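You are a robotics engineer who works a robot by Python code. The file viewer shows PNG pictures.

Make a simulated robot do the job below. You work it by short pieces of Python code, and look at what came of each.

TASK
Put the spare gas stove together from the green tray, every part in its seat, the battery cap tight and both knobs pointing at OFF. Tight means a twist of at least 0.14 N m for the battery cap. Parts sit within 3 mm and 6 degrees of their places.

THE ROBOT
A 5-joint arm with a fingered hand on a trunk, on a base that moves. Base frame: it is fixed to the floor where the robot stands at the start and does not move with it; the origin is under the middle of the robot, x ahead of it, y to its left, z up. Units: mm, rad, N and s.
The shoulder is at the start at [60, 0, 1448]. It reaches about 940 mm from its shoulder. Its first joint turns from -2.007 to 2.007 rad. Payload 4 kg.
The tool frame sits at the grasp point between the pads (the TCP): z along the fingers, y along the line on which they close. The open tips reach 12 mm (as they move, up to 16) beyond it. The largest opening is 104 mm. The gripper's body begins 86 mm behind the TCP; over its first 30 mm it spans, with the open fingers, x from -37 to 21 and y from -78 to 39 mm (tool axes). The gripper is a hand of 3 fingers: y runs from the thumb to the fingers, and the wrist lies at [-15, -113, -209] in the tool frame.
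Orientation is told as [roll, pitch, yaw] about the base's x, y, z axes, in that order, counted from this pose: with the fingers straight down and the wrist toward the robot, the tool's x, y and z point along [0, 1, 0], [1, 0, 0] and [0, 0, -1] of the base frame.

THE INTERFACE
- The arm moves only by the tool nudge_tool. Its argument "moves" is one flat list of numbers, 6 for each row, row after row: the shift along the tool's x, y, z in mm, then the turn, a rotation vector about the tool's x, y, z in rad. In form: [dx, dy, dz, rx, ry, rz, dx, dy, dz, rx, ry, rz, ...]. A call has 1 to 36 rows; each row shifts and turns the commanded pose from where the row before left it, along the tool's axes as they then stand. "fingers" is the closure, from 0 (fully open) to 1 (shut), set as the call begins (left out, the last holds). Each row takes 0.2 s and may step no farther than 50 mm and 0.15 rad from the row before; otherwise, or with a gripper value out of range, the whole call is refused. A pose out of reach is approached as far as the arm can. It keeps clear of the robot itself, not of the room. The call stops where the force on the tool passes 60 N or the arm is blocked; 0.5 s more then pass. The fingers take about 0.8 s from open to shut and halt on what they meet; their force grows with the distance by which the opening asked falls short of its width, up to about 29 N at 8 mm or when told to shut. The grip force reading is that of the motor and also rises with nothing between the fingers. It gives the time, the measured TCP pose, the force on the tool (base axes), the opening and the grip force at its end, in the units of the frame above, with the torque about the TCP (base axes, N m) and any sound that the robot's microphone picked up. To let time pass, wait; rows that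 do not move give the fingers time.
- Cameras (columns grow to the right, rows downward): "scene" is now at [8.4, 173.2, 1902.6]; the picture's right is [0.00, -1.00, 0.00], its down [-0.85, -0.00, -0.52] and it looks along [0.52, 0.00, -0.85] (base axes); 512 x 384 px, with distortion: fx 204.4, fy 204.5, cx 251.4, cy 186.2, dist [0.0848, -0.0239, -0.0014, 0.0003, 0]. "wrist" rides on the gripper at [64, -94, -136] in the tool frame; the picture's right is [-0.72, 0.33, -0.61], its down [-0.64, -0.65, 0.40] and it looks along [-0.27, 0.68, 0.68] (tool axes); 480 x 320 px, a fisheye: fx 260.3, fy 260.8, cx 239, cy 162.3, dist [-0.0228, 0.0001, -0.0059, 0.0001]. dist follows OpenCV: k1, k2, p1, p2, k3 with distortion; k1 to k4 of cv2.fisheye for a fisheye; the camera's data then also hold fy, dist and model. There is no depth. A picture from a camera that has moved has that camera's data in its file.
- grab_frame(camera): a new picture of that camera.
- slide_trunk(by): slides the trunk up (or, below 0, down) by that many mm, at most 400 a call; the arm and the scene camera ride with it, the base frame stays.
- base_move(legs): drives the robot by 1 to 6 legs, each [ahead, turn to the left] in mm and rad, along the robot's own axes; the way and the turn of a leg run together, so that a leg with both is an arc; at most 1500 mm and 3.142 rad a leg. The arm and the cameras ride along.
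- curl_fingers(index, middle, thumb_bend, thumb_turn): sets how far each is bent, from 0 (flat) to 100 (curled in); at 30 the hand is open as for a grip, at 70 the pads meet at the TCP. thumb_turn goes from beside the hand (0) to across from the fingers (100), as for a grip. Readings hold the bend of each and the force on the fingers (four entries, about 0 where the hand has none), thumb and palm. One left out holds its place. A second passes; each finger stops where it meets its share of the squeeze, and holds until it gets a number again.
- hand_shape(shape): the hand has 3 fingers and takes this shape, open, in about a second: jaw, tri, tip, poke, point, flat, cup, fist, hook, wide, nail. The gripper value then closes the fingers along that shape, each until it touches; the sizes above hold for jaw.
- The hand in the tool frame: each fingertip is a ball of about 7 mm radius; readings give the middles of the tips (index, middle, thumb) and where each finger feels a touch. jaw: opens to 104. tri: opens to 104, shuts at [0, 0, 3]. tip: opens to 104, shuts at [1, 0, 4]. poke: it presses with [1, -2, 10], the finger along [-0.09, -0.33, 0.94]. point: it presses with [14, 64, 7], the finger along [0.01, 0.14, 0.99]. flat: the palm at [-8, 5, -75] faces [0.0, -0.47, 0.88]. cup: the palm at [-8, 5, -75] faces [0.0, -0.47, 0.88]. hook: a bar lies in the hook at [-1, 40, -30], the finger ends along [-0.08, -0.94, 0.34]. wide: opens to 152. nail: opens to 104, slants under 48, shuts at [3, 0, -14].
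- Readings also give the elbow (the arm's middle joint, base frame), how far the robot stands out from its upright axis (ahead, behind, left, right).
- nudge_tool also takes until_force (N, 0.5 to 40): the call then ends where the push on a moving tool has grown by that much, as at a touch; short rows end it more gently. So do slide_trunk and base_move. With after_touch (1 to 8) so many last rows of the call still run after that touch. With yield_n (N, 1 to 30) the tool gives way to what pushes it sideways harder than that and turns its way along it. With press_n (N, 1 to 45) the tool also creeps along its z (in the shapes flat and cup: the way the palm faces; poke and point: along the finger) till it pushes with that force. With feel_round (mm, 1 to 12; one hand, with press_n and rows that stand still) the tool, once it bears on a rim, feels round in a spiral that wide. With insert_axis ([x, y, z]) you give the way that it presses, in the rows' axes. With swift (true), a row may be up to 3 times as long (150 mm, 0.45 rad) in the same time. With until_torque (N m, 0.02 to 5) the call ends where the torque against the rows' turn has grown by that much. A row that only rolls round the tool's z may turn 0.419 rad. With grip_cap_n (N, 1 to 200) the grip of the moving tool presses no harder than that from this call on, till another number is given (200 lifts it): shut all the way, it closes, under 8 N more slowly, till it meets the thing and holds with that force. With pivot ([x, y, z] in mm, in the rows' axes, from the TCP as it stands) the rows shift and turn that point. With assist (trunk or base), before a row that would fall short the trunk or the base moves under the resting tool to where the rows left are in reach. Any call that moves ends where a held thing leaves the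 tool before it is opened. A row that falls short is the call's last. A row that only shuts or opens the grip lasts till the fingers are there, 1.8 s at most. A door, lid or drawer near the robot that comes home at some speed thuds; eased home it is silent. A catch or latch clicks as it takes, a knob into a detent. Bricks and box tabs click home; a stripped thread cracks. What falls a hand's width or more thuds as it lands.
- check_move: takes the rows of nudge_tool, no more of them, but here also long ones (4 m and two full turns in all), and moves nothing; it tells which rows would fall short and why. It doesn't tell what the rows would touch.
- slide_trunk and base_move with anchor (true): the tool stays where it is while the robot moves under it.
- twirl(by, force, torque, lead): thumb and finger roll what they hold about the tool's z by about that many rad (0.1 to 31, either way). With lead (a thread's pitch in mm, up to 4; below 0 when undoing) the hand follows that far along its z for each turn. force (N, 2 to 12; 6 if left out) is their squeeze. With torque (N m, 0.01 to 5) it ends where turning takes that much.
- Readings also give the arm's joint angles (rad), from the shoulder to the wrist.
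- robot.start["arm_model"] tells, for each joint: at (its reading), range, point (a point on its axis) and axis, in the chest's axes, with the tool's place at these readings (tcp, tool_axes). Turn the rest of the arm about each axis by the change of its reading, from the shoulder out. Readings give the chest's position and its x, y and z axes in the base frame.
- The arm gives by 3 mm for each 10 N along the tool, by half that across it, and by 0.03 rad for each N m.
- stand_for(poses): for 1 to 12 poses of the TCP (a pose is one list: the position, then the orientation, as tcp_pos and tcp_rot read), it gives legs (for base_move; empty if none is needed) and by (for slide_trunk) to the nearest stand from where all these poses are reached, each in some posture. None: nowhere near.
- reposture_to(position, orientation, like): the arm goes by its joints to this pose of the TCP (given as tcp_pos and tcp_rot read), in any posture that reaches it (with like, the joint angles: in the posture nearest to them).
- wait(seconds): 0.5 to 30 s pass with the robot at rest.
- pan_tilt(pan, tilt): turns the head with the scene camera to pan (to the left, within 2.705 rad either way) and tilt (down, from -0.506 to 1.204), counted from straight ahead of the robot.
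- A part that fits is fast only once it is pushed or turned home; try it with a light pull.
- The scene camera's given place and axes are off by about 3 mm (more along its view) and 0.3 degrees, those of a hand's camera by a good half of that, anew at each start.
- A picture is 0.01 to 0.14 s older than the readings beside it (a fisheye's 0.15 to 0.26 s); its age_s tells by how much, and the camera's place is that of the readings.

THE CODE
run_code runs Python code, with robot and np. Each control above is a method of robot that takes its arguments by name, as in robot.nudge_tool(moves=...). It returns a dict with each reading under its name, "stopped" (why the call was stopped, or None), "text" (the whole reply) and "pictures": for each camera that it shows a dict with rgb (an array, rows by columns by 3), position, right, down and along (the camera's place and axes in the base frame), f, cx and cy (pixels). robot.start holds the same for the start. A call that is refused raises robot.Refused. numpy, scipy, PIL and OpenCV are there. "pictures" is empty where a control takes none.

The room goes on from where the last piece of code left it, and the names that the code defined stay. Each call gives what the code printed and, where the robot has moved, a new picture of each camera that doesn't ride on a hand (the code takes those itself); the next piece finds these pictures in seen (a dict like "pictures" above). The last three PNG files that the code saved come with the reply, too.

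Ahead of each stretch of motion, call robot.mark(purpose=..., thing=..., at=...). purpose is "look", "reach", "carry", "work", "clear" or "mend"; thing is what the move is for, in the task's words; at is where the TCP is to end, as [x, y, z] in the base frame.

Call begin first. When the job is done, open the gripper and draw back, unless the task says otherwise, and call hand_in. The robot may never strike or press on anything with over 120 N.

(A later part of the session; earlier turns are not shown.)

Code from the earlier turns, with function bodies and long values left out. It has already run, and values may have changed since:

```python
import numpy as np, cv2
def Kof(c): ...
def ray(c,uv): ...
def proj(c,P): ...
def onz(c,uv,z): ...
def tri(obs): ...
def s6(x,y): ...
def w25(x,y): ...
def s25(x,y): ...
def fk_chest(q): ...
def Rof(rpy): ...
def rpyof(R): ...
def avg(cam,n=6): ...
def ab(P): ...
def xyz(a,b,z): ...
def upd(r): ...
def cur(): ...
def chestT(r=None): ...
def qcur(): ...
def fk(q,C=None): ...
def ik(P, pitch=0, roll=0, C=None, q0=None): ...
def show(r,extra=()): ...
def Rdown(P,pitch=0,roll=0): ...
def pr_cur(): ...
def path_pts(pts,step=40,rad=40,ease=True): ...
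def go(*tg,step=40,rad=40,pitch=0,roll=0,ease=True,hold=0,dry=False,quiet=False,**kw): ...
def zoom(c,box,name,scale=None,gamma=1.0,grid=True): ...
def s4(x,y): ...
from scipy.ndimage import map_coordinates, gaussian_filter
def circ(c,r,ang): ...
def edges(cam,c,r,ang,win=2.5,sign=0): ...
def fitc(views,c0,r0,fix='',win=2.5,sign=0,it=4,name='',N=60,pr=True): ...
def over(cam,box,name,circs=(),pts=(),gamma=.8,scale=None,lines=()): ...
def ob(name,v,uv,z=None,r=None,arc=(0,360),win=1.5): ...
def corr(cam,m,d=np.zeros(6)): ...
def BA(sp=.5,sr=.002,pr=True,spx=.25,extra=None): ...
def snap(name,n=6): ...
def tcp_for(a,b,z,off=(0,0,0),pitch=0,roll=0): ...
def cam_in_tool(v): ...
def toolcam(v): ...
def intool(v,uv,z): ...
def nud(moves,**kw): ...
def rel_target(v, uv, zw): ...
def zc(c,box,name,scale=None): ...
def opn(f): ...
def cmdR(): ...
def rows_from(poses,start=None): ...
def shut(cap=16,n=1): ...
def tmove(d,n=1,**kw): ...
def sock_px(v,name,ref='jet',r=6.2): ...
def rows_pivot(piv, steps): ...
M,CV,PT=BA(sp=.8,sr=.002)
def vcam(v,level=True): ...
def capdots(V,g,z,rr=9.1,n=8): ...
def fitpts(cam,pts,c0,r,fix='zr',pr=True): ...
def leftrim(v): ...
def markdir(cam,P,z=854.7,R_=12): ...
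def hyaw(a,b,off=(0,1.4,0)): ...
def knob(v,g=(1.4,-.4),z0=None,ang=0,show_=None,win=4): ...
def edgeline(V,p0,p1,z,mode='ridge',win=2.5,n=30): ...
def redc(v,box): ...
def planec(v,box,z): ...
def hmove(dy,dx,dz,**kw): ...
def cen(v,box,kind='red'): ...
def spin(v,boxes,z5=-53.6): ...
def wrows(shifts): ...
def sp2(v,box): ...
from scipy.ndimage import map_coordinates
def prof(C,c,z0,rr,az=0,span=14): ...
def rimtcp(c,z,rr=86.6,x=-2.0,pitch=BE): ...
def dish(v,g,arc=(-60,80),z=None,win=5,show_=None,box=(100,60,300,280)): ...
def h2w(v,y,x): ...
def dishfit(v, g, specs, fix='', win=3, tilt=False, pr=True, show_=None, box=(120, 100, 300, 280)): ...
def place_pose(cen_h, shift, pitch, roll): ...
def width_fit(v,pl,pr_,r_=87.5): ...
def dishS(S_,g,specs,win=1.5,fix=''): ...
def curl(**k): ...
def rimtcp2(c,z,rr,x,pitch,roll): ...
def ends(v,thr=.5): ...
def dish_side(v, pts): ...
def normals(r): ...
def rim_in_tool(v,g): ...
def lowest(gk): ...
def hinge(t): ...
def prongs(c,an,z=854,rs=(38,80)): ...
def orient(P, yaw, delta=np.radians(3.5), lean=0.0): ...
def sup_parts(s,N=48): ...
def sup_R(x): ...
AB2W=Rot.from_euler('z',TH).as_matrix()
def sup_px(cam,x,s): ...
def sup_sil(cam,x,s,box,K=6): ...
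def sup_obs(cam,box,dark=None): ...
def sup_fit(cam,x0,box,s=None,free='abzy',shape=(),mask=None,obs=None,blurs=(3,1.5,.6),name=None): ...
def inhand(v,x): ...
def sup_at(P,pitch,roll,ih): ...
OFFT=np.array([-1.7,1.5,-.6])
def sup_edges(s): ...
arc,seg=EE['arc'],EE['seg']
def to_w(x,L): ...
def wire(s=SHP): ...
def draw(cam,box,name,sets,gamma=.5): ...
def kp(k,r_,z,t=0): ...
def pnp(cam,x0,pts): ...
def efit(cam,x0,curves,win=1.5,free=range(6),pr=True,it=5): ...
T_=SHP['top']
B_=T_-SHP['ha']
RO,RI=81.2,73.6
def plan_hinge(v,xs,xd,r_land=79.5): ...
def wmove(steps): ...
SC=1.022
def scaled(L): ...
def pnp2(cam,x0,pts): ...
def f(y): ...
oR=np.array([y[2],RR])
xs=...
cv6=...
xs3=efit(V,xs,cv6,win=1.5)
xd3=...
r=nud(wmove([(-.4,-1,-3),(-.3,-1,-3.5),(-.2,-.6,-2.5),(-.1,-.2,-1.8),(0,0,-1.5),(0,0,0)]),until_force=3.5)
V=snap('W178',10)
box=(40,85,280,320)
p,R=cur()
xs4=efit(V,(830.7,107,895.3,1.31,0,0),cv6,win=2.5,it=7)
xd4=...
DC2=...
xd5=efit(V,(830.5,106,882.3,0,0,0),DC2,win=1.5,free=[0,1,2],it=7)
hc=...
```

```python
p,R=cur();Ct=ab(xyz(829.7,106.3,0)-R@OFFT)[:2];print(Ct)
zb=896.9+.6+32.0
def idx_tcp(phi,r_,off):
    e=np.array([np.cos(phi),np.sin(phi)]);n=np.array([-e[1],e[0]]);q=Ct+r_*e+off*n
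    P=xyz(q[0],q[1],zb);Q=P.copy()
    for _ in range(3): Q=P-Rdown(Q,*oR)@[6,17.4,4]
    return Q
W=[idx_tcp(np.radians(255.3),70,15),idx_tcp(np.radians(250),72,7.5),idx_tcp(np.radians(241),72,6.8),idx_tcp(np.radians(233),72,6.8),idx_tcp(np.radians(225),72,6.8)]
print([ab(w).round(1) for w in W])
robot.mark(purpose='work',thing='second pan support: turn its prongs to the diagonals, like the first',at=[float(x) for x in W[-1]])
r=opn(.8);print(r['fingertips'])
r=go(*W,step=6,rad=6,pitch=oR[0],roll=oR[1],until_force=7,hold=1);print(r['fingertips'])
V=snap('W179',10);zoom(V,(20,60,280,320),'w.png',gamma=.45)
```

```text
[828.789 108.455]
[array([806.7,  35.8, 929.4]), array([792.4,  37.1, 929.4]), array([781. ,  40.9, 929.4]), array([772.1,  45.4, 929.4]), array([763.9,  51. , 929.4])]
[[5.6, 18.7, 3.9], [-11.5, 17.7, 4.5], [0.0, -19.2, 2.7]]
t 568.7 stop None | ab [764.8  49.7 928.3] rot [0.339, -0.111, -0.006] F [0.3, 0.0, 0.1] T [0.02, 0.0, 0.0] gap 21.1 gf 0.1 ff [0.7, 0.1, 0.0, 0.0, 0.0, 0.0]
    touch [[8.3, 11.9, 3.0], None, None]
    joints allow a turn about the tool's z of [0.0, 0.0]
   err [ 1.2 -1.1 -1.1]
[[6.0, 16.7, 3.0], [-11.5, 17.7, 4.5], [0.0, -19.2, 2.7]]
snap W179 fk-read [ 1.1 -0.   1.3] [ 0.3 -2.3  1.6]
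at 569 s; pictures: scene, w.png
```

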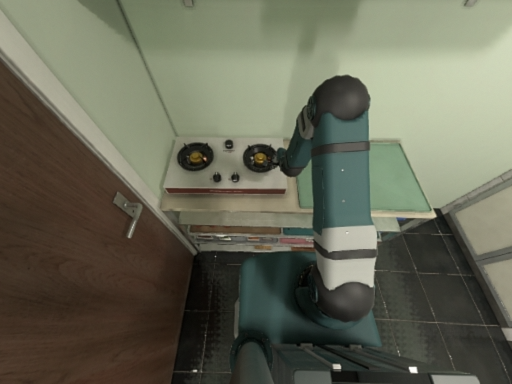

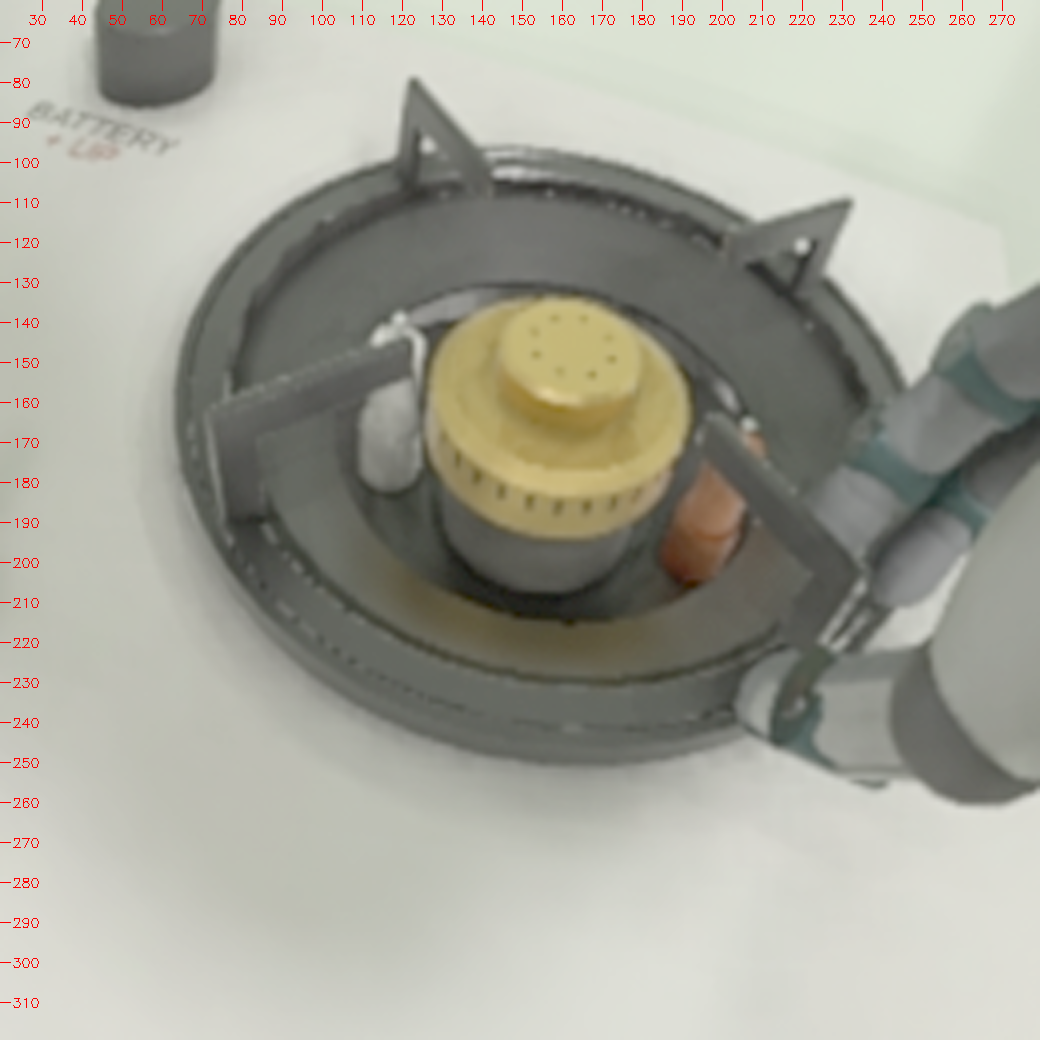

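```python
box=(55,70,260,260)
xs=pnp2(V,(829,107,896,np.radians(46),0,0),[(kp(0,80.5,T_),(123,79.5)),(kp(1,40.3,T_),(121.3,144.3)),(kp(1,80.5,T_),(71.5,162.3)),(kp(3,80.5,T_),(231.8,109.5)),(kp(3,40.3,T_),(202,118)),(kp(2,40.3,T_),(198.3,163)),(kp(2,80.5,T_),(235,203.5))])
cv7=[scaled(c) for c in [arc(RO,6,15,75),arc(RO,6,100,165),arc(RI,6,15,75),arc(RI,6,100,165),arc(RI,6,-75,-15),arc(RI,6,-120,-100),seg(1,(52,-1.4,T_),(78,-1.4,T_)),seg(0,(60,-1.4,T_),(79,-1.4,T_),6),seg(3,(55,1.4,T_),(79,1.4,T_),6),seg(0,(80.5,1.4,15),(80.5,1.4,33),5),seg(3,(80.5,-1.4,15),(80.5,-1.4,33),5)]]
xs5=efit(V,xs,cv7,win=1.5)
DC3=[arc(87.5,19,-35,30),arc(87.5,19,55,110),arc(87.5,11,135,205),arc(51.5,1.5,150,215),arc(51.5,1.5,-50,-15),arc(51.5,1.5,20,55)]
xd7=efit(V,(829.3,106,882.5,0,0,0),DC3,win=2,free=[0,1,2],it=7);xd8=efit(V,xd7,DC3,win=1.5,free=[0,1,2,4,5],it=7)
hc=np.mean([(158,139),(165.3,139.3),(171.4,143.7),(172.4,149.2),(167.3,153),(159.5,152.5),(153.5,148.3),(153,142.8)],0)
print('cap',ab(onz(V,np.array([hc]),xd7[2]+23))[0].round(1),'offset',(xs5-xd7)[:3].round(1))
draw(V,box,'f.png',[(to_w(xs5,wire()*SC),(255,0,255)),(to_w(xd7,np.vstack([arc(87.5,19,0,360),arc(87.5,11,130,230),arc(51.5,1.5,0,360)])),(0,255,255))])
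```

```text
pnp [825.  106.9 895. ] [48.2 -0.   0.7] [-0.7 -0.1  0.6 -0.3 -0.1  0.2  0.2  0.2  0.7  0.1 -0.9  0.4 -0.  -0.4]
efit [825.74 107.29 894.99] [48.   0.8  0.1] n 110 of 140 mad 0.18 [np.float64(-0.0), np.float64(-0.1), np.float64(0.1), np.float64(0.1), np.float64(-0.0), None, np.float64(0.0), None, np.float64(0.1), np.float64(0.1), np.float64(-0.2)]
efit [830.96 108.54 879.8 ] [0. 0. 0.] n 81 of 105 mad 0.28 [np.float64(0.1), np.float64(-0.1), np.float64(-0.0), np.float64(0.1), np.float64(-0.1), np.float64(-0.7)]
efit [828.03 106.91 883.02] [ 0.  -0.1  1.4] n 85 of 105 mad 0.25 [np.float64(0.3), np.float64(-0.0), np.float64(0.0), np.float64(-0.0), np.float64(-0.4), np.float64(-0.4)]
cap [835.2 107.1 902.8] offset [-5.2 -1.2 15.2]
at 569 s; pictures: f.png
```

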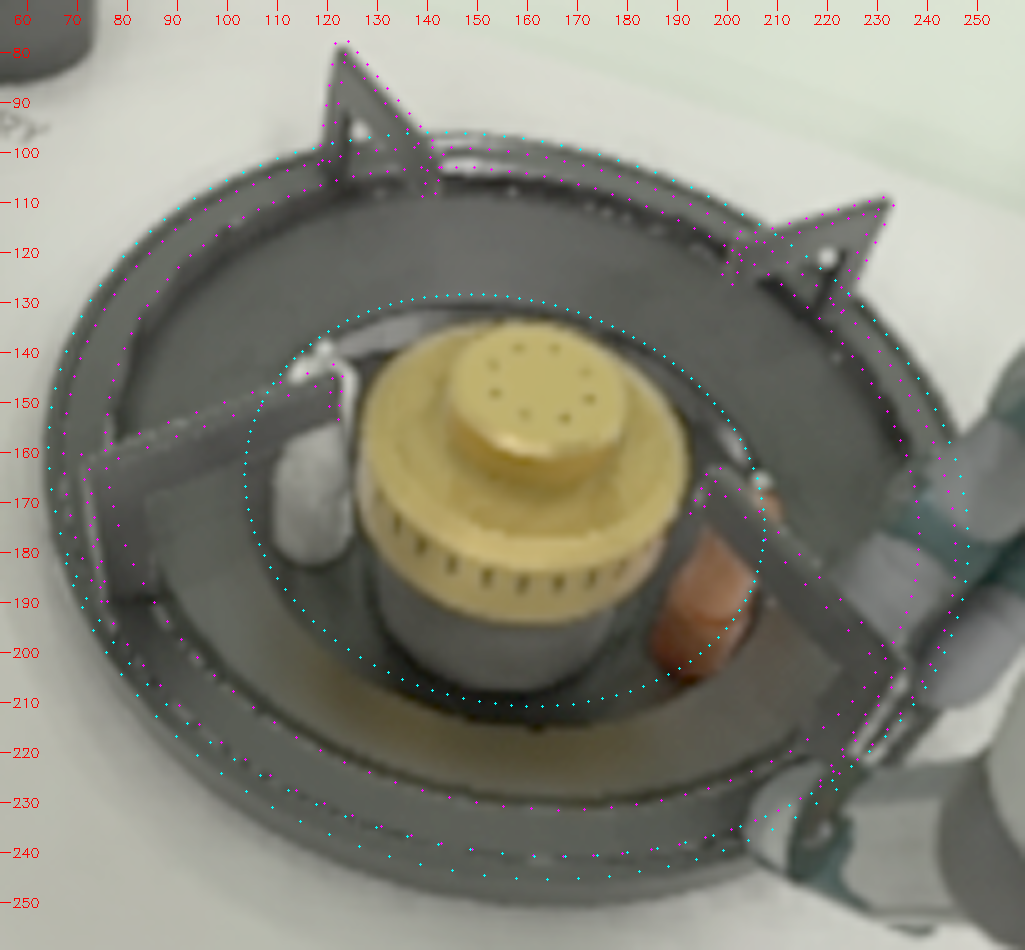

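```python
for st_ in ((826.5,107,882.5,0,0,0),(825,107,883,0,0,0)):
    xd7=efit(V,st_,DC3,win=1.5,free=[0,1,2],it=7)
xd8=efit(V,xd7,DC3,win=1.5,free=[0,1,2,4,5],it=7)
for z in (903,905,907): print('cap',ab(onz(V,np.array([hc]),z))[0].round(1))
draw(V,box,'f.png',[(to_w(xd7,np.vstack([arc(87.5,19,0,360),arc(87.5,11,130,230),arc(51.5,1.5,0,360)])),(0,255,255))])
c_=dict(V);c_['rgb']=np.clip((V['rgb'].astype(float)-5)*2.2,0,255).astype(np.uint8);zoom(c_,box,'w.png',gamma=.8)
```

```text
efit [824.76 106.24 883.88] [0. 0. 0.] n 91 of 105 mad 0.13 [np.float64(0.0), np.float64(0.1), np.float64(-0.2), np.float64(0.2), np.float64(-0.0), np.float64(-0.4)]
efit [824.75 106.23 883.89] [0. 0. 0.] n 91 of 105 mad 0.17 [np.float64(0.0), np.float64(0.1), np.float64(-0.2), np.float64(0.2), np.float64(0.0), np.float64(-0.4)]
efit [824.59 106.08 884.09] [0.  0.3 0.1] n 92 of 105 mad 0.1 [np.float64(0.1), np.float64(-0.0), np.float64(-0.1), np.float64(0.3), np.float64(-0.0), np.float64(-0.4)]
cap [835.  107.1 903. ]
cap [832.9 106.9 905. ]
cap [830.8 106.8 907. ]
at 569 s; pictures: f.png, w.png
```

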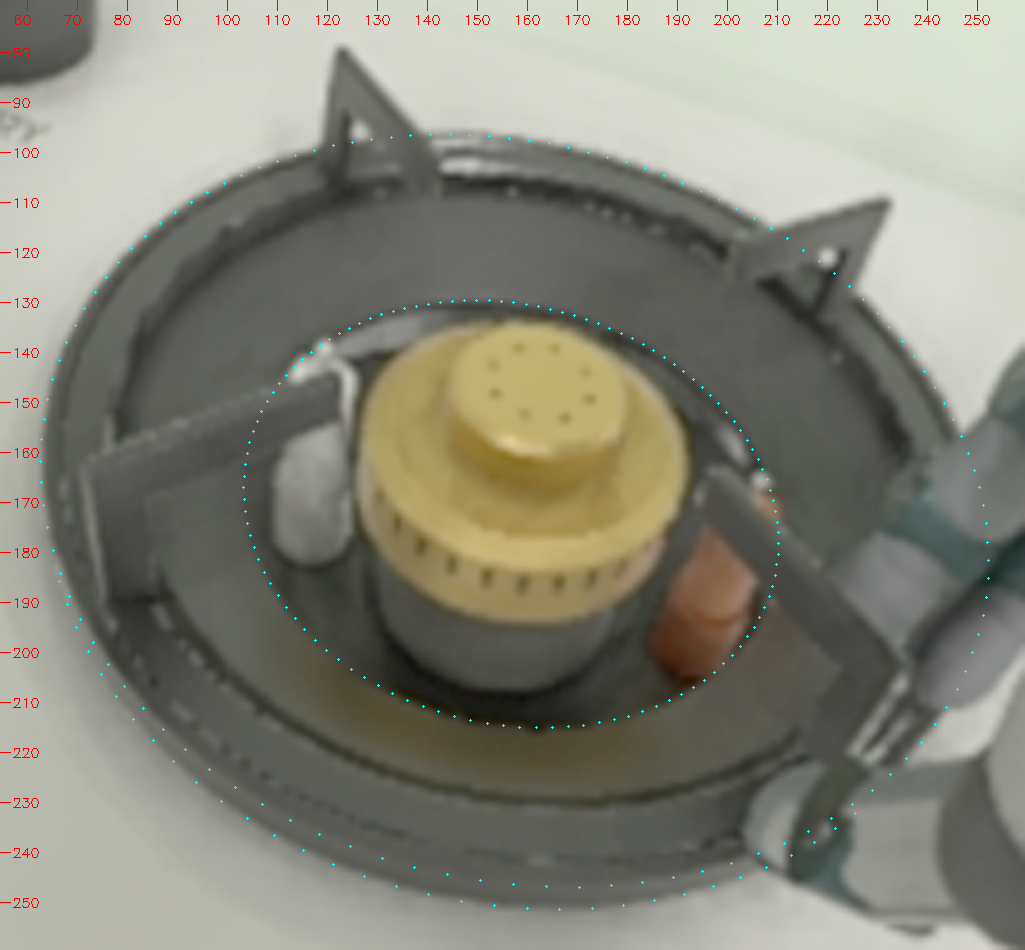

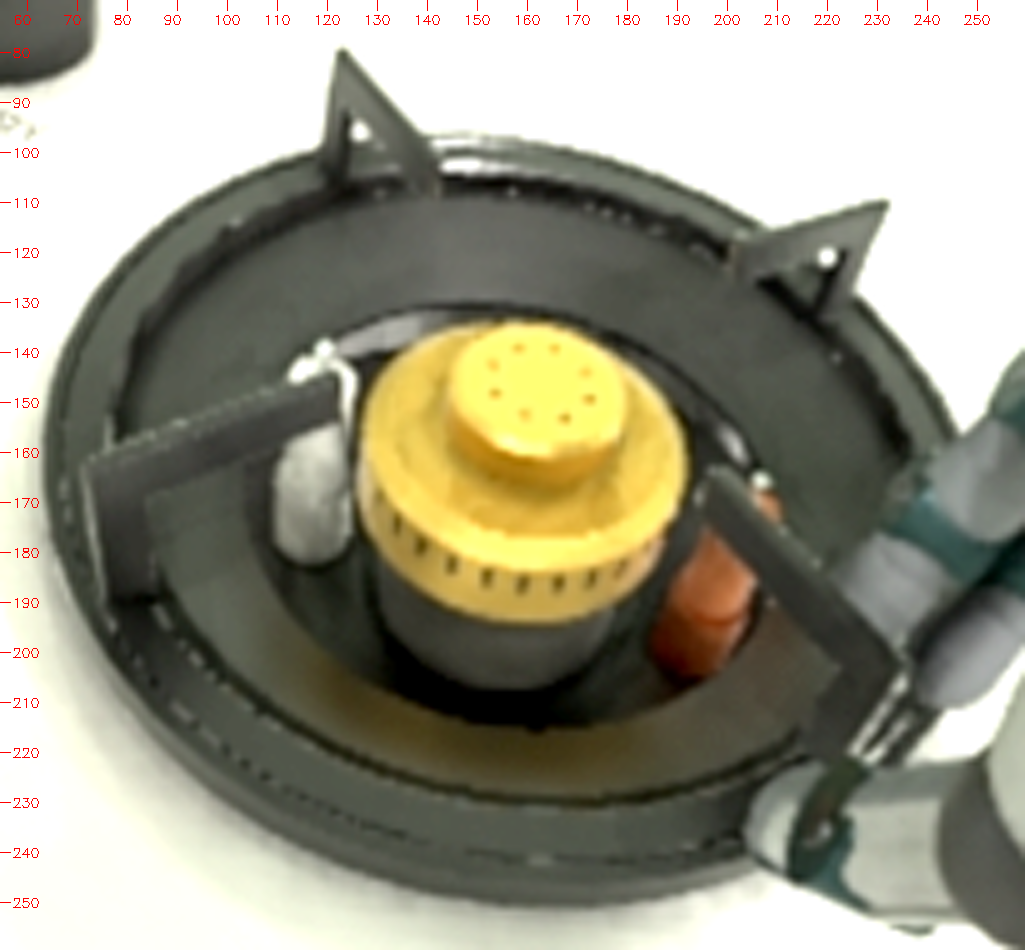

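```python
def zc(nm,box,name):
    V_=CV[nm];c_=dict(V_);g=V_['rgb'].astype(float);sub=g[box[1]:box[3],box[0]:box[2]];m=np.median(sub.reshape(-1,3),0)
    c_['rgb']=np.clip((g-m)*2.5+140,0,255).astype(np.uint8);zoom(c_,box,name,gamma=1.)
zc('W160',(135,238,175,275),'a.png');zc('W163',(166,172,206,209),'b.png');zc('W171',(108,148,152,195),'c.png')
```

```text
at 569 s; pictures: a.png, b.png, c.png
```

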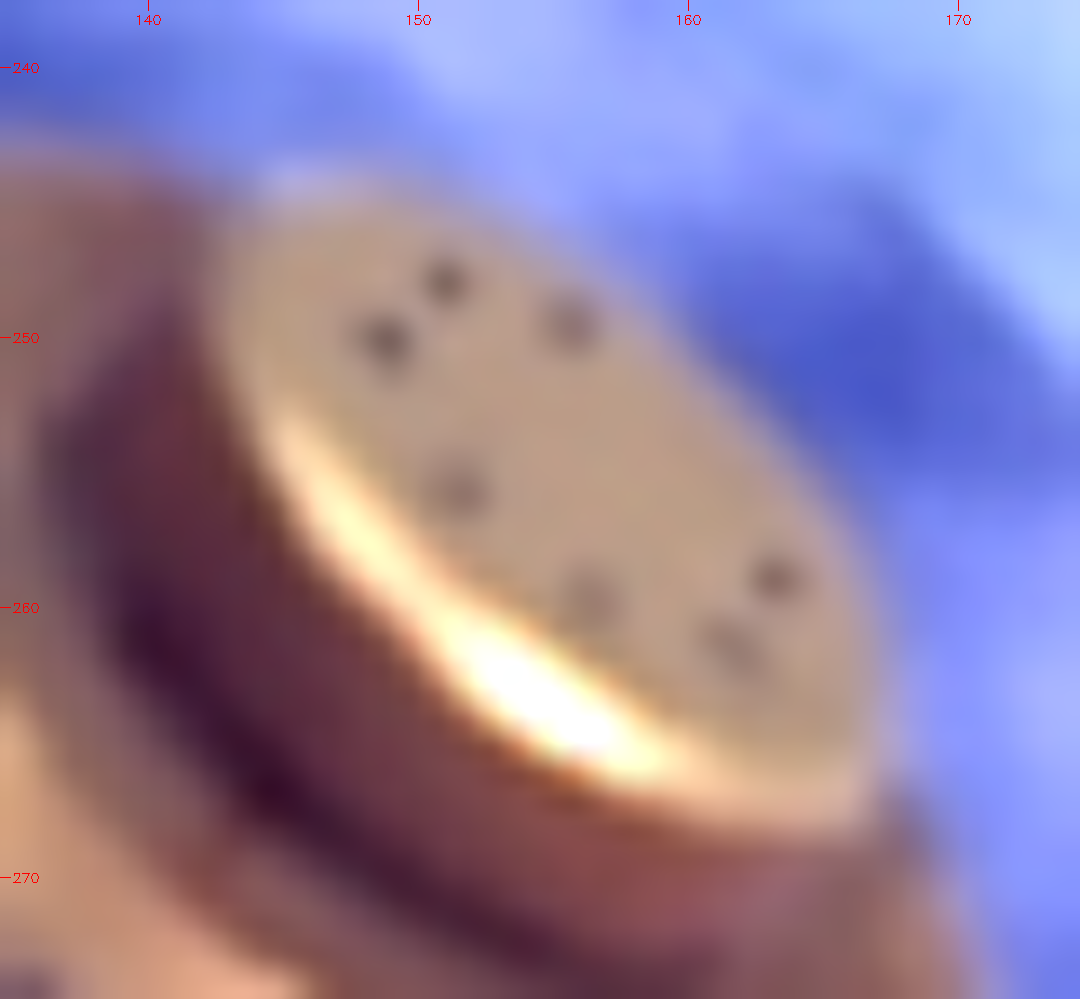

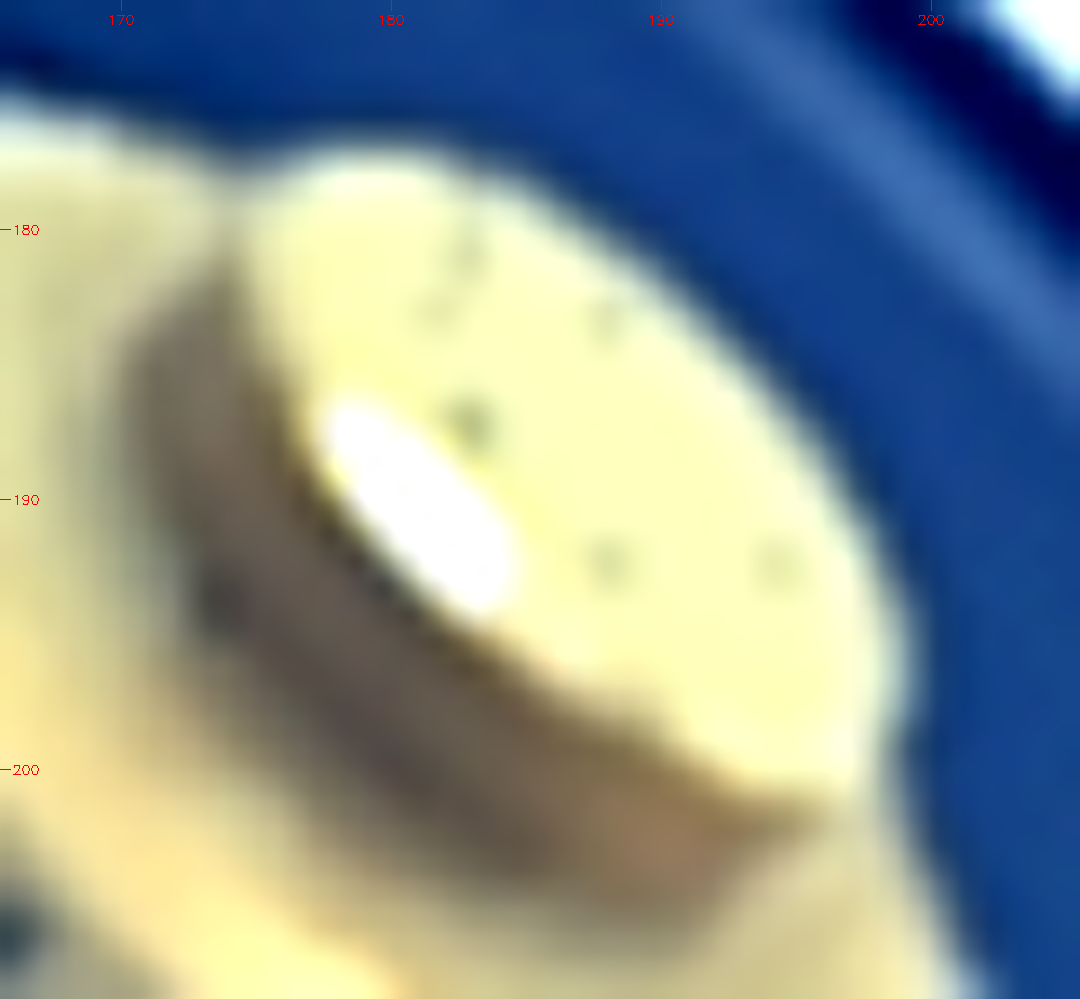

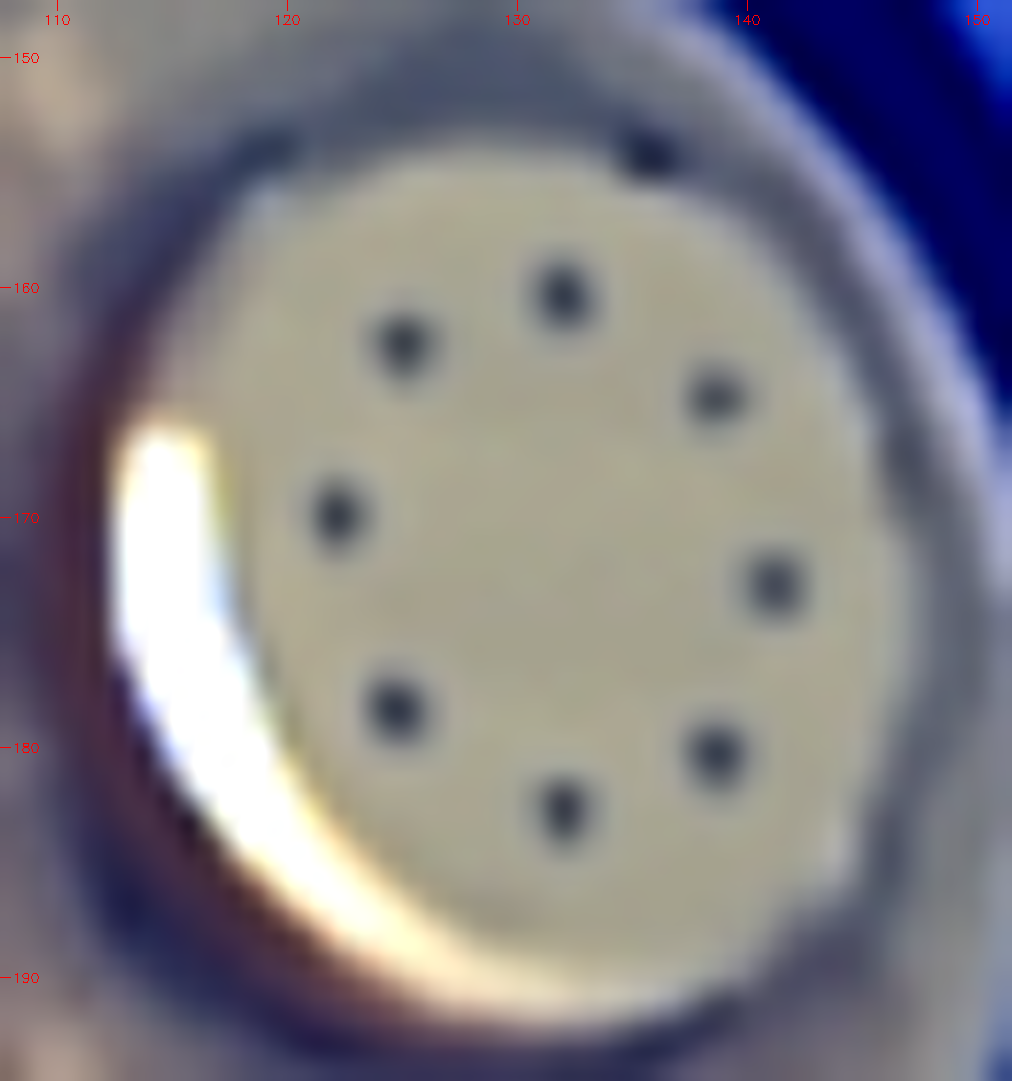

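```python
def capline(V_,px,c):
    A=ab(onz(V_,np.array([px],float),900))[0];B=ab(onz(V_,np.array([px],float),910))[0];d=(B-A)/10
    t=((np.array(c[:2])-A[:2])@d[:2])/(d[:2]@d[:2]);e=A[:2]+t*d[:2]-c[:2];return 900+t,e,d[:2]
V0=CV['W160']
w=efit(V0,(833.7,428.4,894.5,0,0,0),[arc(75.07,0,110,235),arc(75.07,0,-60,0)],win=1.5,free=[0,1,2])
z,e,d=capline(V0,(156.1,254.65),w);print('cap over top',z-w[2],'side miss',e.round(1),d.round(2))
HC=z-w[2]
res={}
for nm,px,cv in (('W163',(188.0,187.75),[arc(87.5,19,10,100),arc(87.5,11,115,245)]),('W168',(128.3,188.3),[arc(87.5,19,-75,35),arc(87.5,19,60,200)]),('W170',(164.7,163),[arc(87.5,19,145,200),arc(87.5,19,20,110),arc(87.5,11,225,245)]),('W171',(131.84,171.5),[arc(87.5,19,145,200),arc(87.5,19,-35,35),arc(87.5,19,55,120),arc(87.5,11,230,290)])):
    V_=CV[nm];xd=efit(V_,(834,428,884,0,0,0),cv,win=2,free=[0,1,2],it=7,pr=False);res[nm]=xd
    print(nm,xd[:3].round(1),[ (dz,(xd[:2]-ab(onz(V_,np.array([px]),xd[2]+dz))[0][:2]).round(1)) for dz in (23,25,27)])
```

```text
efit [834.17 427.21 894.86] [0. 0. 0.] n 56 of 61 mad 0.1 [np.float64(-0.0), np.float64(-0.1)]
cap over top 15.95979385344151 side miss [-0.   0.1] [-1.83 -0.66]
W163 [836.1 429.7 883.3] [(23, array([-6.1, -2.2])), (25, array([-1.9, -0.5])), (27, array([2.3, 1.3]))]
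W168 [834.2 428.4 883.9] [(23, array([1.1, 0.9])), (25, array([2.2, 1.3])), (27, array([3.2, 1.8]))]
W170 [833.9 428.5 883.5] [(23, array([-0.2,  0.6])), (25, array([1.3, 1.3])), (27, array([2.8, 2. ]))]
W171 [833.7 429.2 883.7] [(23, array([0.7, 0.6])), (25, array([1.8, 1.2])), (27, array([2.9, 1.8]))]
at 569 s; pictures: none, as the robot has not moved
```

```python
def holes(V_,c0,z):
    # centre of the cap's ring of 8 holes, by a matched pattern
    g=V_['rgb'].astype(float).mean(2);d=gaussian_filter(g,.7)-gaussian_filter(g,2.0);best=[]
    def sc(y):
        a=y[3]+np.arange(8)*np.pi/4;q=proj(V_,np.c_[y[0]+y[2]*np.cos(a),y[1]+y[2]*np.sin(a),np.full(8,z)]@AB2W.T)
        return np.clip(map_coordinates(d,[q[:,1],q[:,0]],order=1),-6,3).sum()
    for da in np.arange(-5,5.1,.7):
        for db in np.arange(-4,4.1,.7):
            for ph in np.arange(0,.785,.1): y=[c0[0]+da,c0[1]+db,RH,ph];best.append((sc(y),y))
    from scipy.optimize import minimize
    y=min(best,key=lambda t:t[0])[1];s=minimize(sc,y,method='Nelder-Mead',options=dict(initial_simplex=np.vstack([y,np.array(y)+np.diag([.4,.4,.3,.05])])));return s.x,s.fun
P8=ab(onz(CV['W171'],np.array([(125.1,162.5),(132,160.3),(138.6,164.8),(141.2,172.9),(138.7,180.3),(132.1,182.7),(124.8,178.4),(122.2,169.9)]),910.7));RH=np.linalg.norm(P8-P8.mean(0),axis=1).mean();print('hole ring r',RH)
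def measure(nm,d0,s0,dcv,scv,c0,name=None,box=(20,60,280,310)):
    V_=CV[nm];xd=efit(V_,d0,dcv,win=2,free=[0,1,2],it=7,pr=False)
    s0=np.array(s0,float);s0[2]=xd[2]+13.3;s0[4:]=0
    xs_=efit(V_,s0,scv,win=1.6,free=[0,1,3],it=6,pr=False);h,f_=holes(V_,c0,xd[2]+27)
    print(nm,'dish',xd[:3].round(1),'cap',h[:3].round(1),round(f_),'| dish-cap',(xd[:2]-h[:2]).round(1),'ring-cap',(xs_[:2]-h[:2]).round(1),'yaw',np.degrees(xs_[3]).round(1))
    if name: draw(V_,box,name,[(to_w(xs_,wire()*SC),(255,0,255)),(to_w(xd,np.vstack([arc(87.5,19,0,360),arc(87.5,11,130,290)])),(0,255,255)),(to_w([h[0],h[1],xd[2]+27,h[3],0,0],arc(h[2],0,0,360)[::8]),(255,0,0))])
    return xd,xs_,h
RING=lambda *rg:[scaled(arc(r_,6,a0,a1)) for a0,a1 in rg for r_ in (RI,)]
PR=[scaled(c) for c in (seg(1,(52,-1.4,T_),(78,-1.4,T_)),seg(0,(60,-1.4,T_),(79,-1.4,T_),6),seg(3,(55,1.4,T_),(79,1.4,T_),6))]
mR=measure('W179',(825,106.5,883.5,0,0,0),xs5,DC3,RING((15,75),(100,165),(-75,-15),(-120,-100))+PR,(827,106.5),'f.png',(55,70,260,260))
DL3=[arc(87.5,19,145,200),arc(87.5,19,-35,35),arc(87.5,19,55,120),arc(87.5,11,230,290)]
mL=measure('W171',(834,428.5,883.7,0,0,0),(834,427.5,897,np.radians(136.7),0,0),DL3,RING((15,75),(100,165),(-75,-15),(-165,-100))+PR,(831,427),'w.png',(20,65,215,290))
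```

```text
hole ring r 8.954927196693031
W179 dish [824.7 106.3 883.9] cap [826.2 106.7   9. ] -48 | dish-cap [-1.5 -0.4] ring-cap [-1.7 -0.4] yaw 46.9
W171 dish [833.7 429.2 883.7] cap [830.2 427.2   9. ] -48 | dish-cap [3.5 2. ] ring-cap [3.2 0.5] yaw 136.5
at 569 s; pictures: f.png, w.png
```

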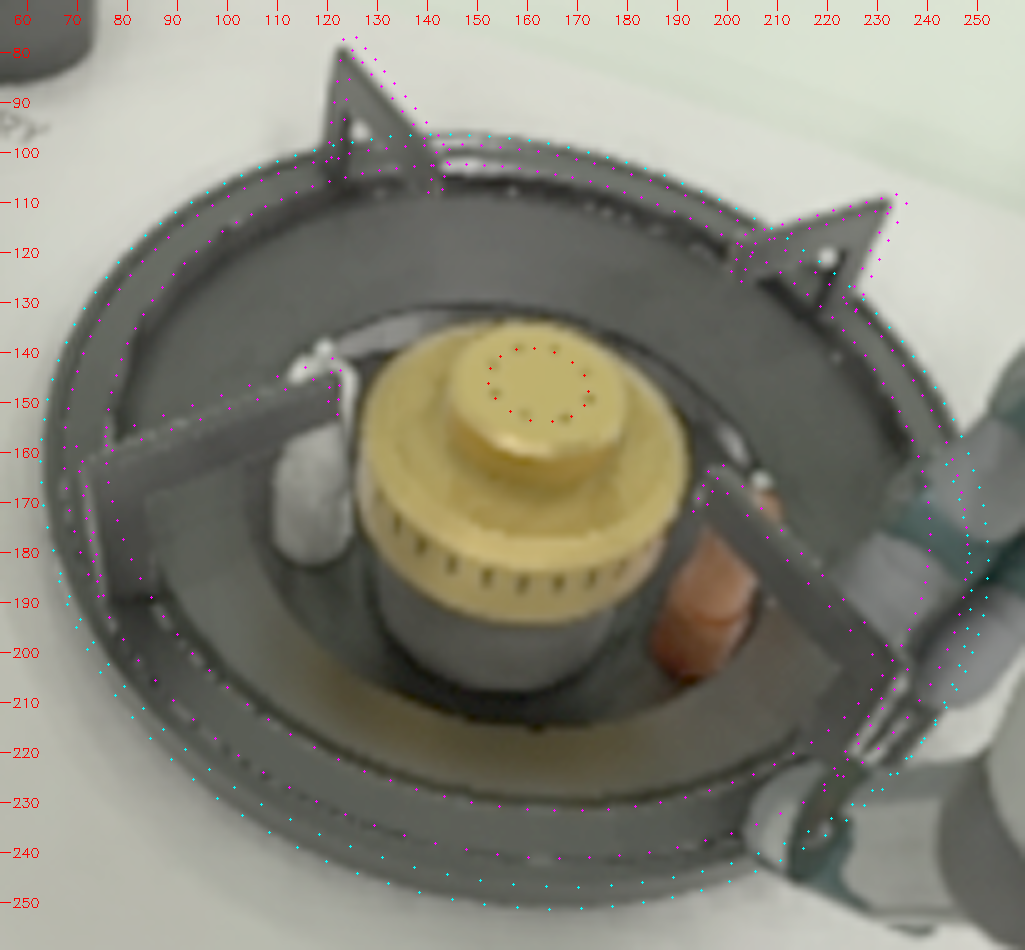

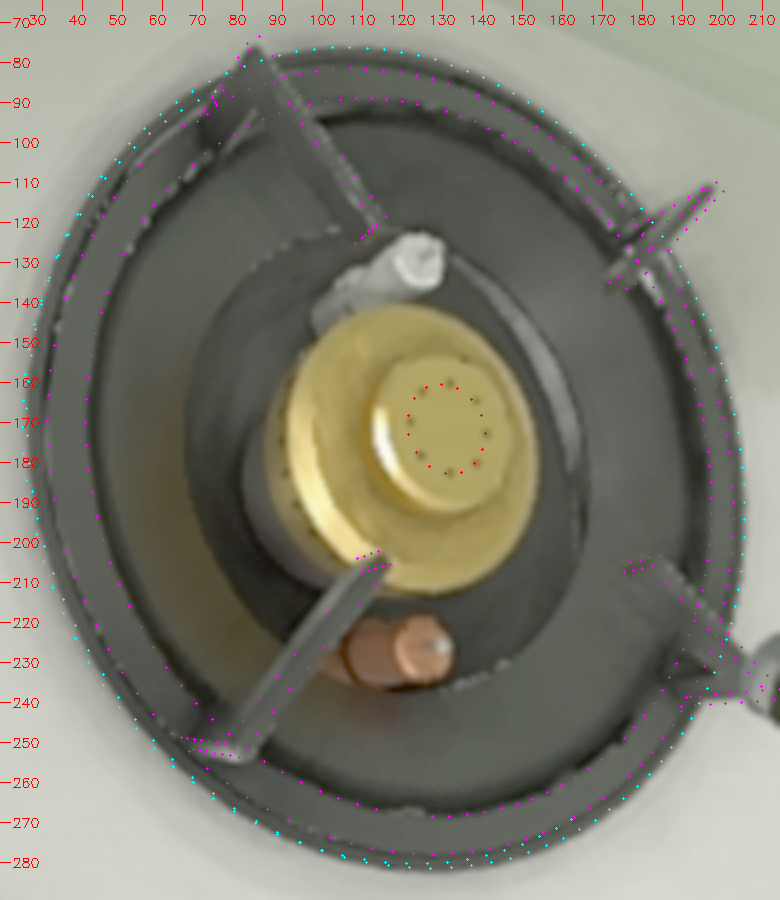

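```python
B20=np.radians(20);CRd=np.array([824.4,108.4])
def thumb_tcp(c,phi,r_,z,pitch=B20,tip=(0,-19.2,2.7)):
    q=np.array(c)+r_*np.array([np.cos(phi),np.sin(phi)]);P=xyz(q[0],q[1],z);Q=P.copy()
    for _ in range(3): Q=P-Rdown(Q,pitch,0)@np.array(tip,float)
    return Q
T0=thumb_tcp(CRd,np.radians(184),97,906.5);p=cur()[0];print(ab(T0).round(1))
robot.mark(purpose='mend',thing='right drip dish with its pan support: nudge it back to centre',at=[float(x) for x in thumb_tcp(CRd,np.radians(184),90,906.5)])
r=go(p+AB2W@np.array([2,-1,10.]),p+AB2W@np.array([0,4,28.]),T0+[0,0,36],T0+[0,0,10],T0,step=13,rad=12,pitch=B20,roll=0,until_force=4,hold=1)
V=snap('W180',10);zoom(V,(60,60,280,270),'w.png',gamma=.45)
```

```text
[744.4 105.3 915.6]
t 573.7 stop None | ab [745.3 105.5 915.6] rot [-0.004, -0.35, 0.502] F [0.0, 0.3, 0.0] T [0.02, 0.02, -0.02] gap 19.3 gf 0.0 ff [0.1, 0.0, 0.0, 0.1, 0.0, 0.0]
    joints allow a turn about the tool's z of [0.0, 0.0]
   err [ 0.9  0.5 -0. ]
snap W180 fk-read [ 0.6 -1.   0.4] [ 1.5 -0.2 -0.4]
at 574 s; pictures: scene, w.png
```

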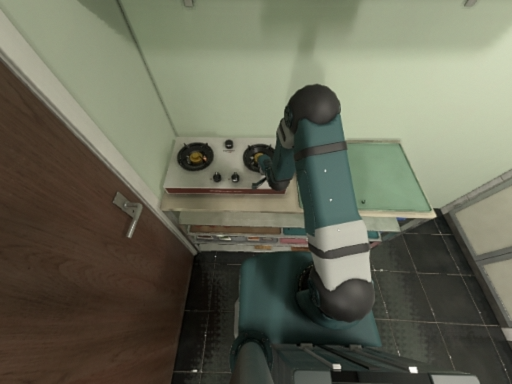

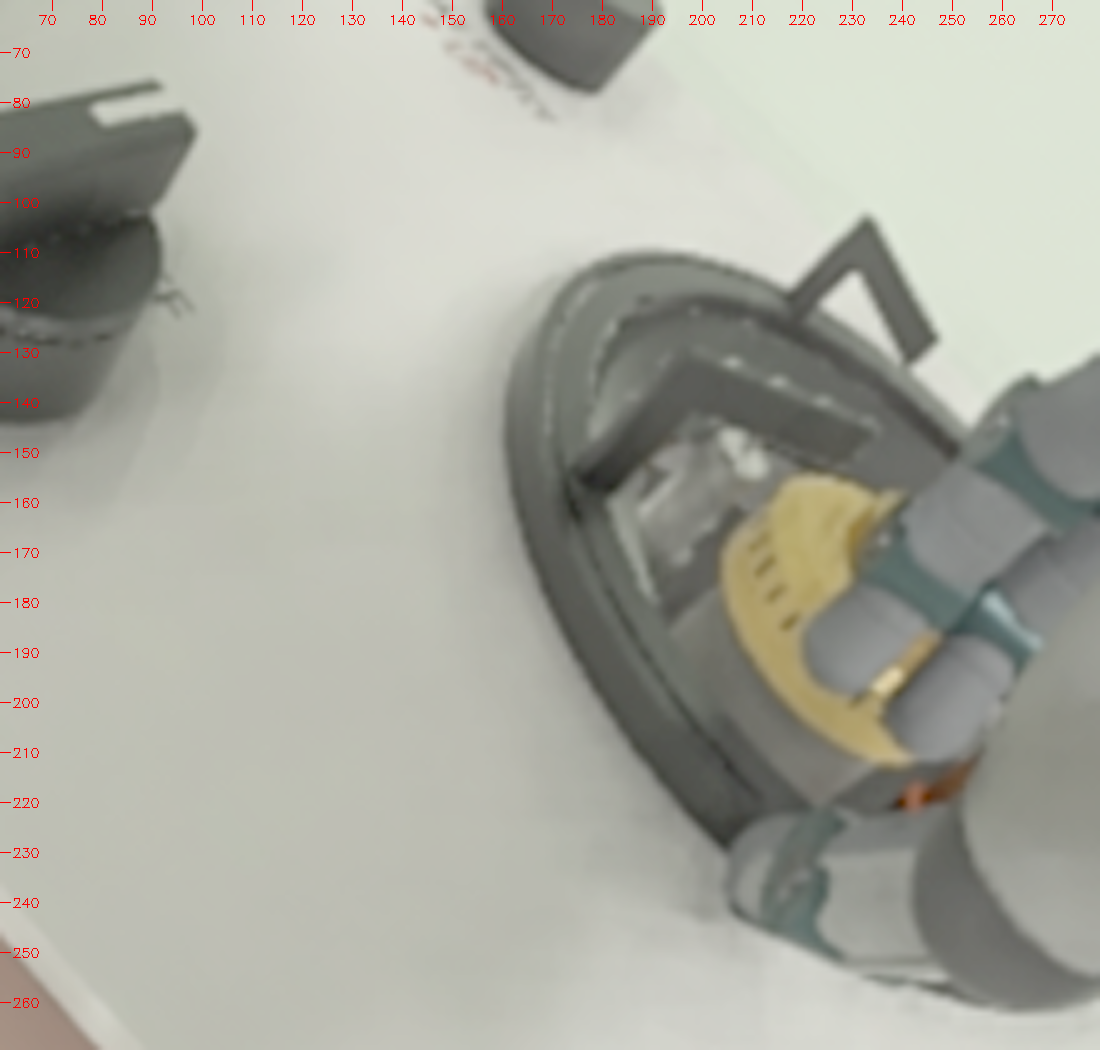

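```python
DC4=[arc(87.5,19,15,30),arc(87.5,19,58,90),arc(87.5,11,100,170)]
xa=efit(V,(825.5,106.3,883.5,0,0,0),DC4,win=2.5,free=[0,1,2],it=7)
CRN=[arc(31,0,110,200),arc(29,11,45,95)]
ca=efit(V,(827.5,106.7,xa[2]+6,0,0,0),CRN[:1],win=3,free=[0,1],it=7)
def rel(Va,Vb,x0,cv,w=2):
    a_=efit(Va,x0,cv,win=1.5,free=[0,1],pr=False);b_=efit(Vb,a_,cv,win=w,free=[0,1],it=7,pr=False);return b_,(b_-a_)[:2]
draw(V,(140,90,280,240),'a.png',[(to_w(xa,np.vstack(DC4)),(0,255,255)),(to_w(ca,CRN[0]),(255,0,0))])
u=np.array([np.cos(np.radians(4)),np.sin(np.radians(4)),0])
r=nud(wmove([u*1.5,u*2,u*1.5,u*1,u*0,u*0]),until_force=4);print(r['fingertips'])
V2=snap('W181',10)
xb,dd=rel(V,V2,xa,DC4);cb,dc=rel(V,V2,ca,CRN[:1]);print('dish moved',dd.round(2),'crown',dc.round(2),'net',(dd-dc).round(2))
draw(V2,(140,90,280,240),'b.png',[(to_w(xb,np.vstack(DC4)),(0,255,255)),(to_w(cb,CRN[0]),(255,0,0))])
```

```text
efit [824.7  105.72 884.94] [0. 0. 0.] n 35 of 38 mad 0.19 [np.float64(0.4), np.float64(-0.1), np.float64(0.0)]
efit [828.75 107.26 890.94] [0. 0. 0.] n 15 of 30 mad 0.13 [np.float64(0.0)]
t 575.1 stop None | ab [750.5 106.2 916.9] rot [-0.004, -0.351, 0.501] F [-1.2, -1.0, -0.6] T [-0.03, -0.01, 0.02] gap 21.5 gf 0.1 ff [0.0, 0.0, 0.0, 0.0, 1.1, 0.0]
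    mean force [-0.98, 0.29, 0.68]
    touch [None, None, [-0.8, -14.8, 8.1]]
    joints allow a turn about the tool's z of [0.0, 0.0]
[[5.3, 17.7, 4.8], [-11.5, 17.7, 4.5], [0.0, -19.2, 2.7]]
snap W181 fk-read [ 1.1 -1.5 -0.2] [ 1.1  0.5 -1.4]
dish moved [ 2.62 -0.78] crown [-0.82 -2.17] net [3.45 1.39]
at 575 s; pictures: scene, a.png, b.png
```

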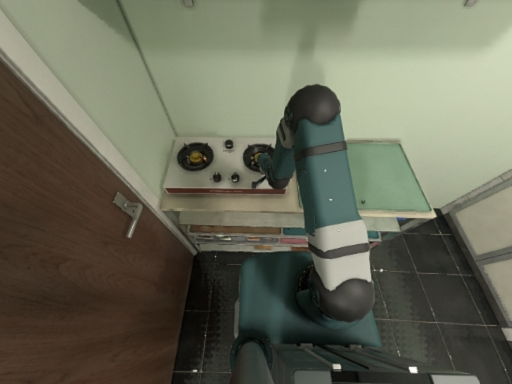

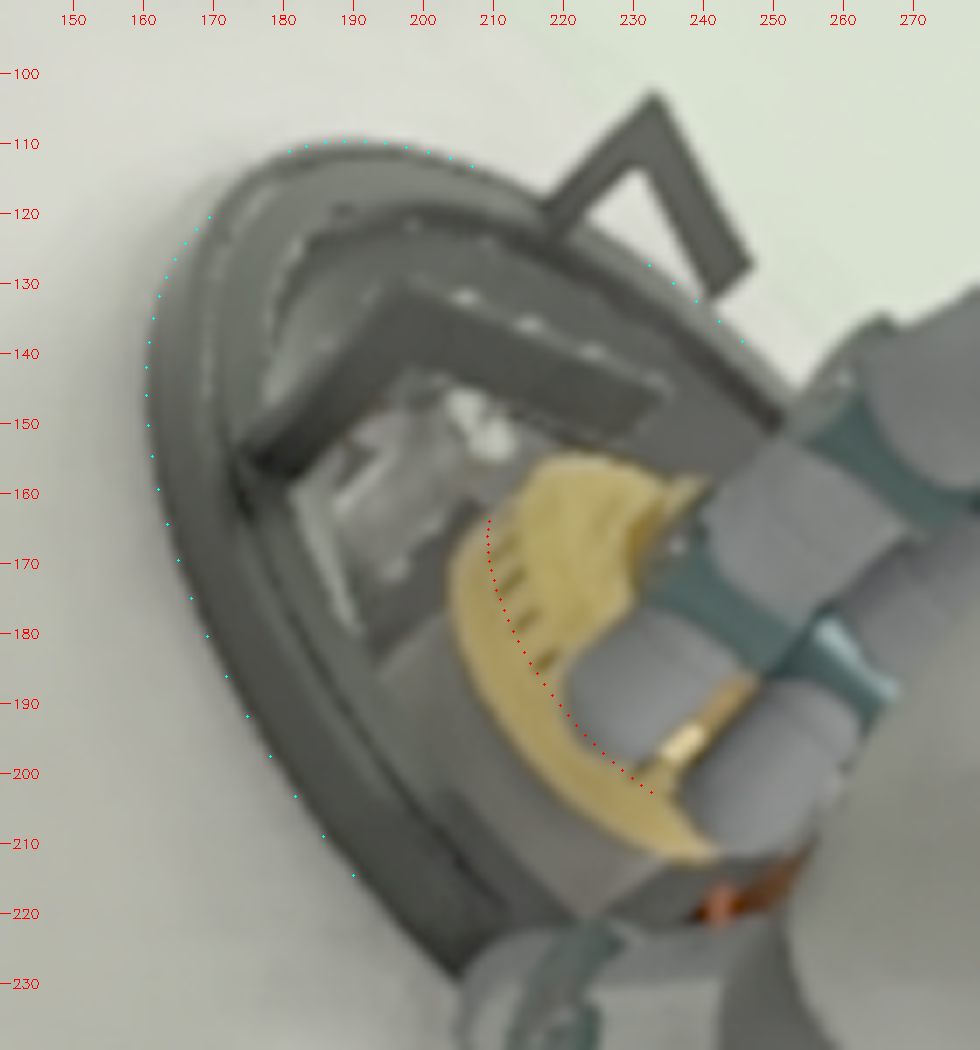

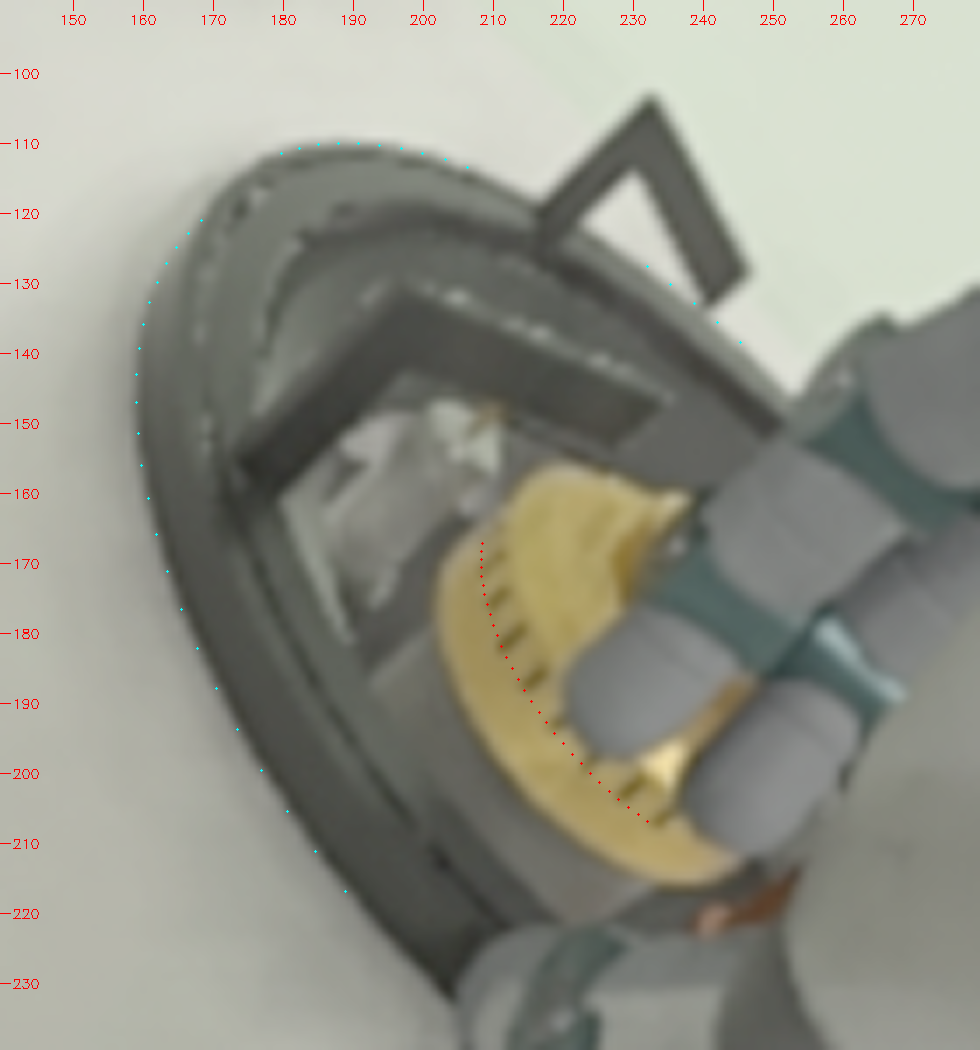

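```python
ca=efit(V,(827.5,106.7,885.3,0,0,0),CRN[:1],win=3,free=[0,1],it=7)
cb,dc=rel(V,V2,ca,CRN[:1],3);print('dish moved',dd.round(2),'crown',dc.round(2),'net',(dd-dc).round(2))
p=cur()[0]
robot.mark(purpose='reach',thing='left drip dish with its pan support, to centre it',at=[float(x) for x in xyz(765,400,912)])
r=go(p+AB2W@np.array([-4,0,3.]),p+AB2W@np.array([-5,0,35.]),xyz(800,110,975),step=18,rad=12,pitch=0,roll=0,hold=1)
V=snap('W182',12);zoom(V,(10,90,280,320),'w.png',gamma=.45)
```

```text
efit [823.67 107.09 885.3 ] [0. 0. 0.] n 30 of 30 mad 0.1 [np.float64(0.0)]
dish moved [ 2.62 -0.78] crown [-0.54 -1.  ] net [3.16 0.22]
t 577.0 stop None | ab [800.5 109.8 974.6] rot [-0.002, 0.003, 0.488] F [-0.7, 0.0, -0.3] T [0.01, 0.0, 0.02] gap 21.0 gf 0.0 ff [0.0, 0.0, 0.0, 0.0, 0.1, 0.0]
    joints allow a turn about the tool's z of [0.0, 0.0]
   err [ 0.5 -0.  -0.4]
snap W182 fk-read [ 0.8 -0.6  0.6] [ 1.1 -0.5  0.1]
at 577 s; pictures: scene, w.png
```

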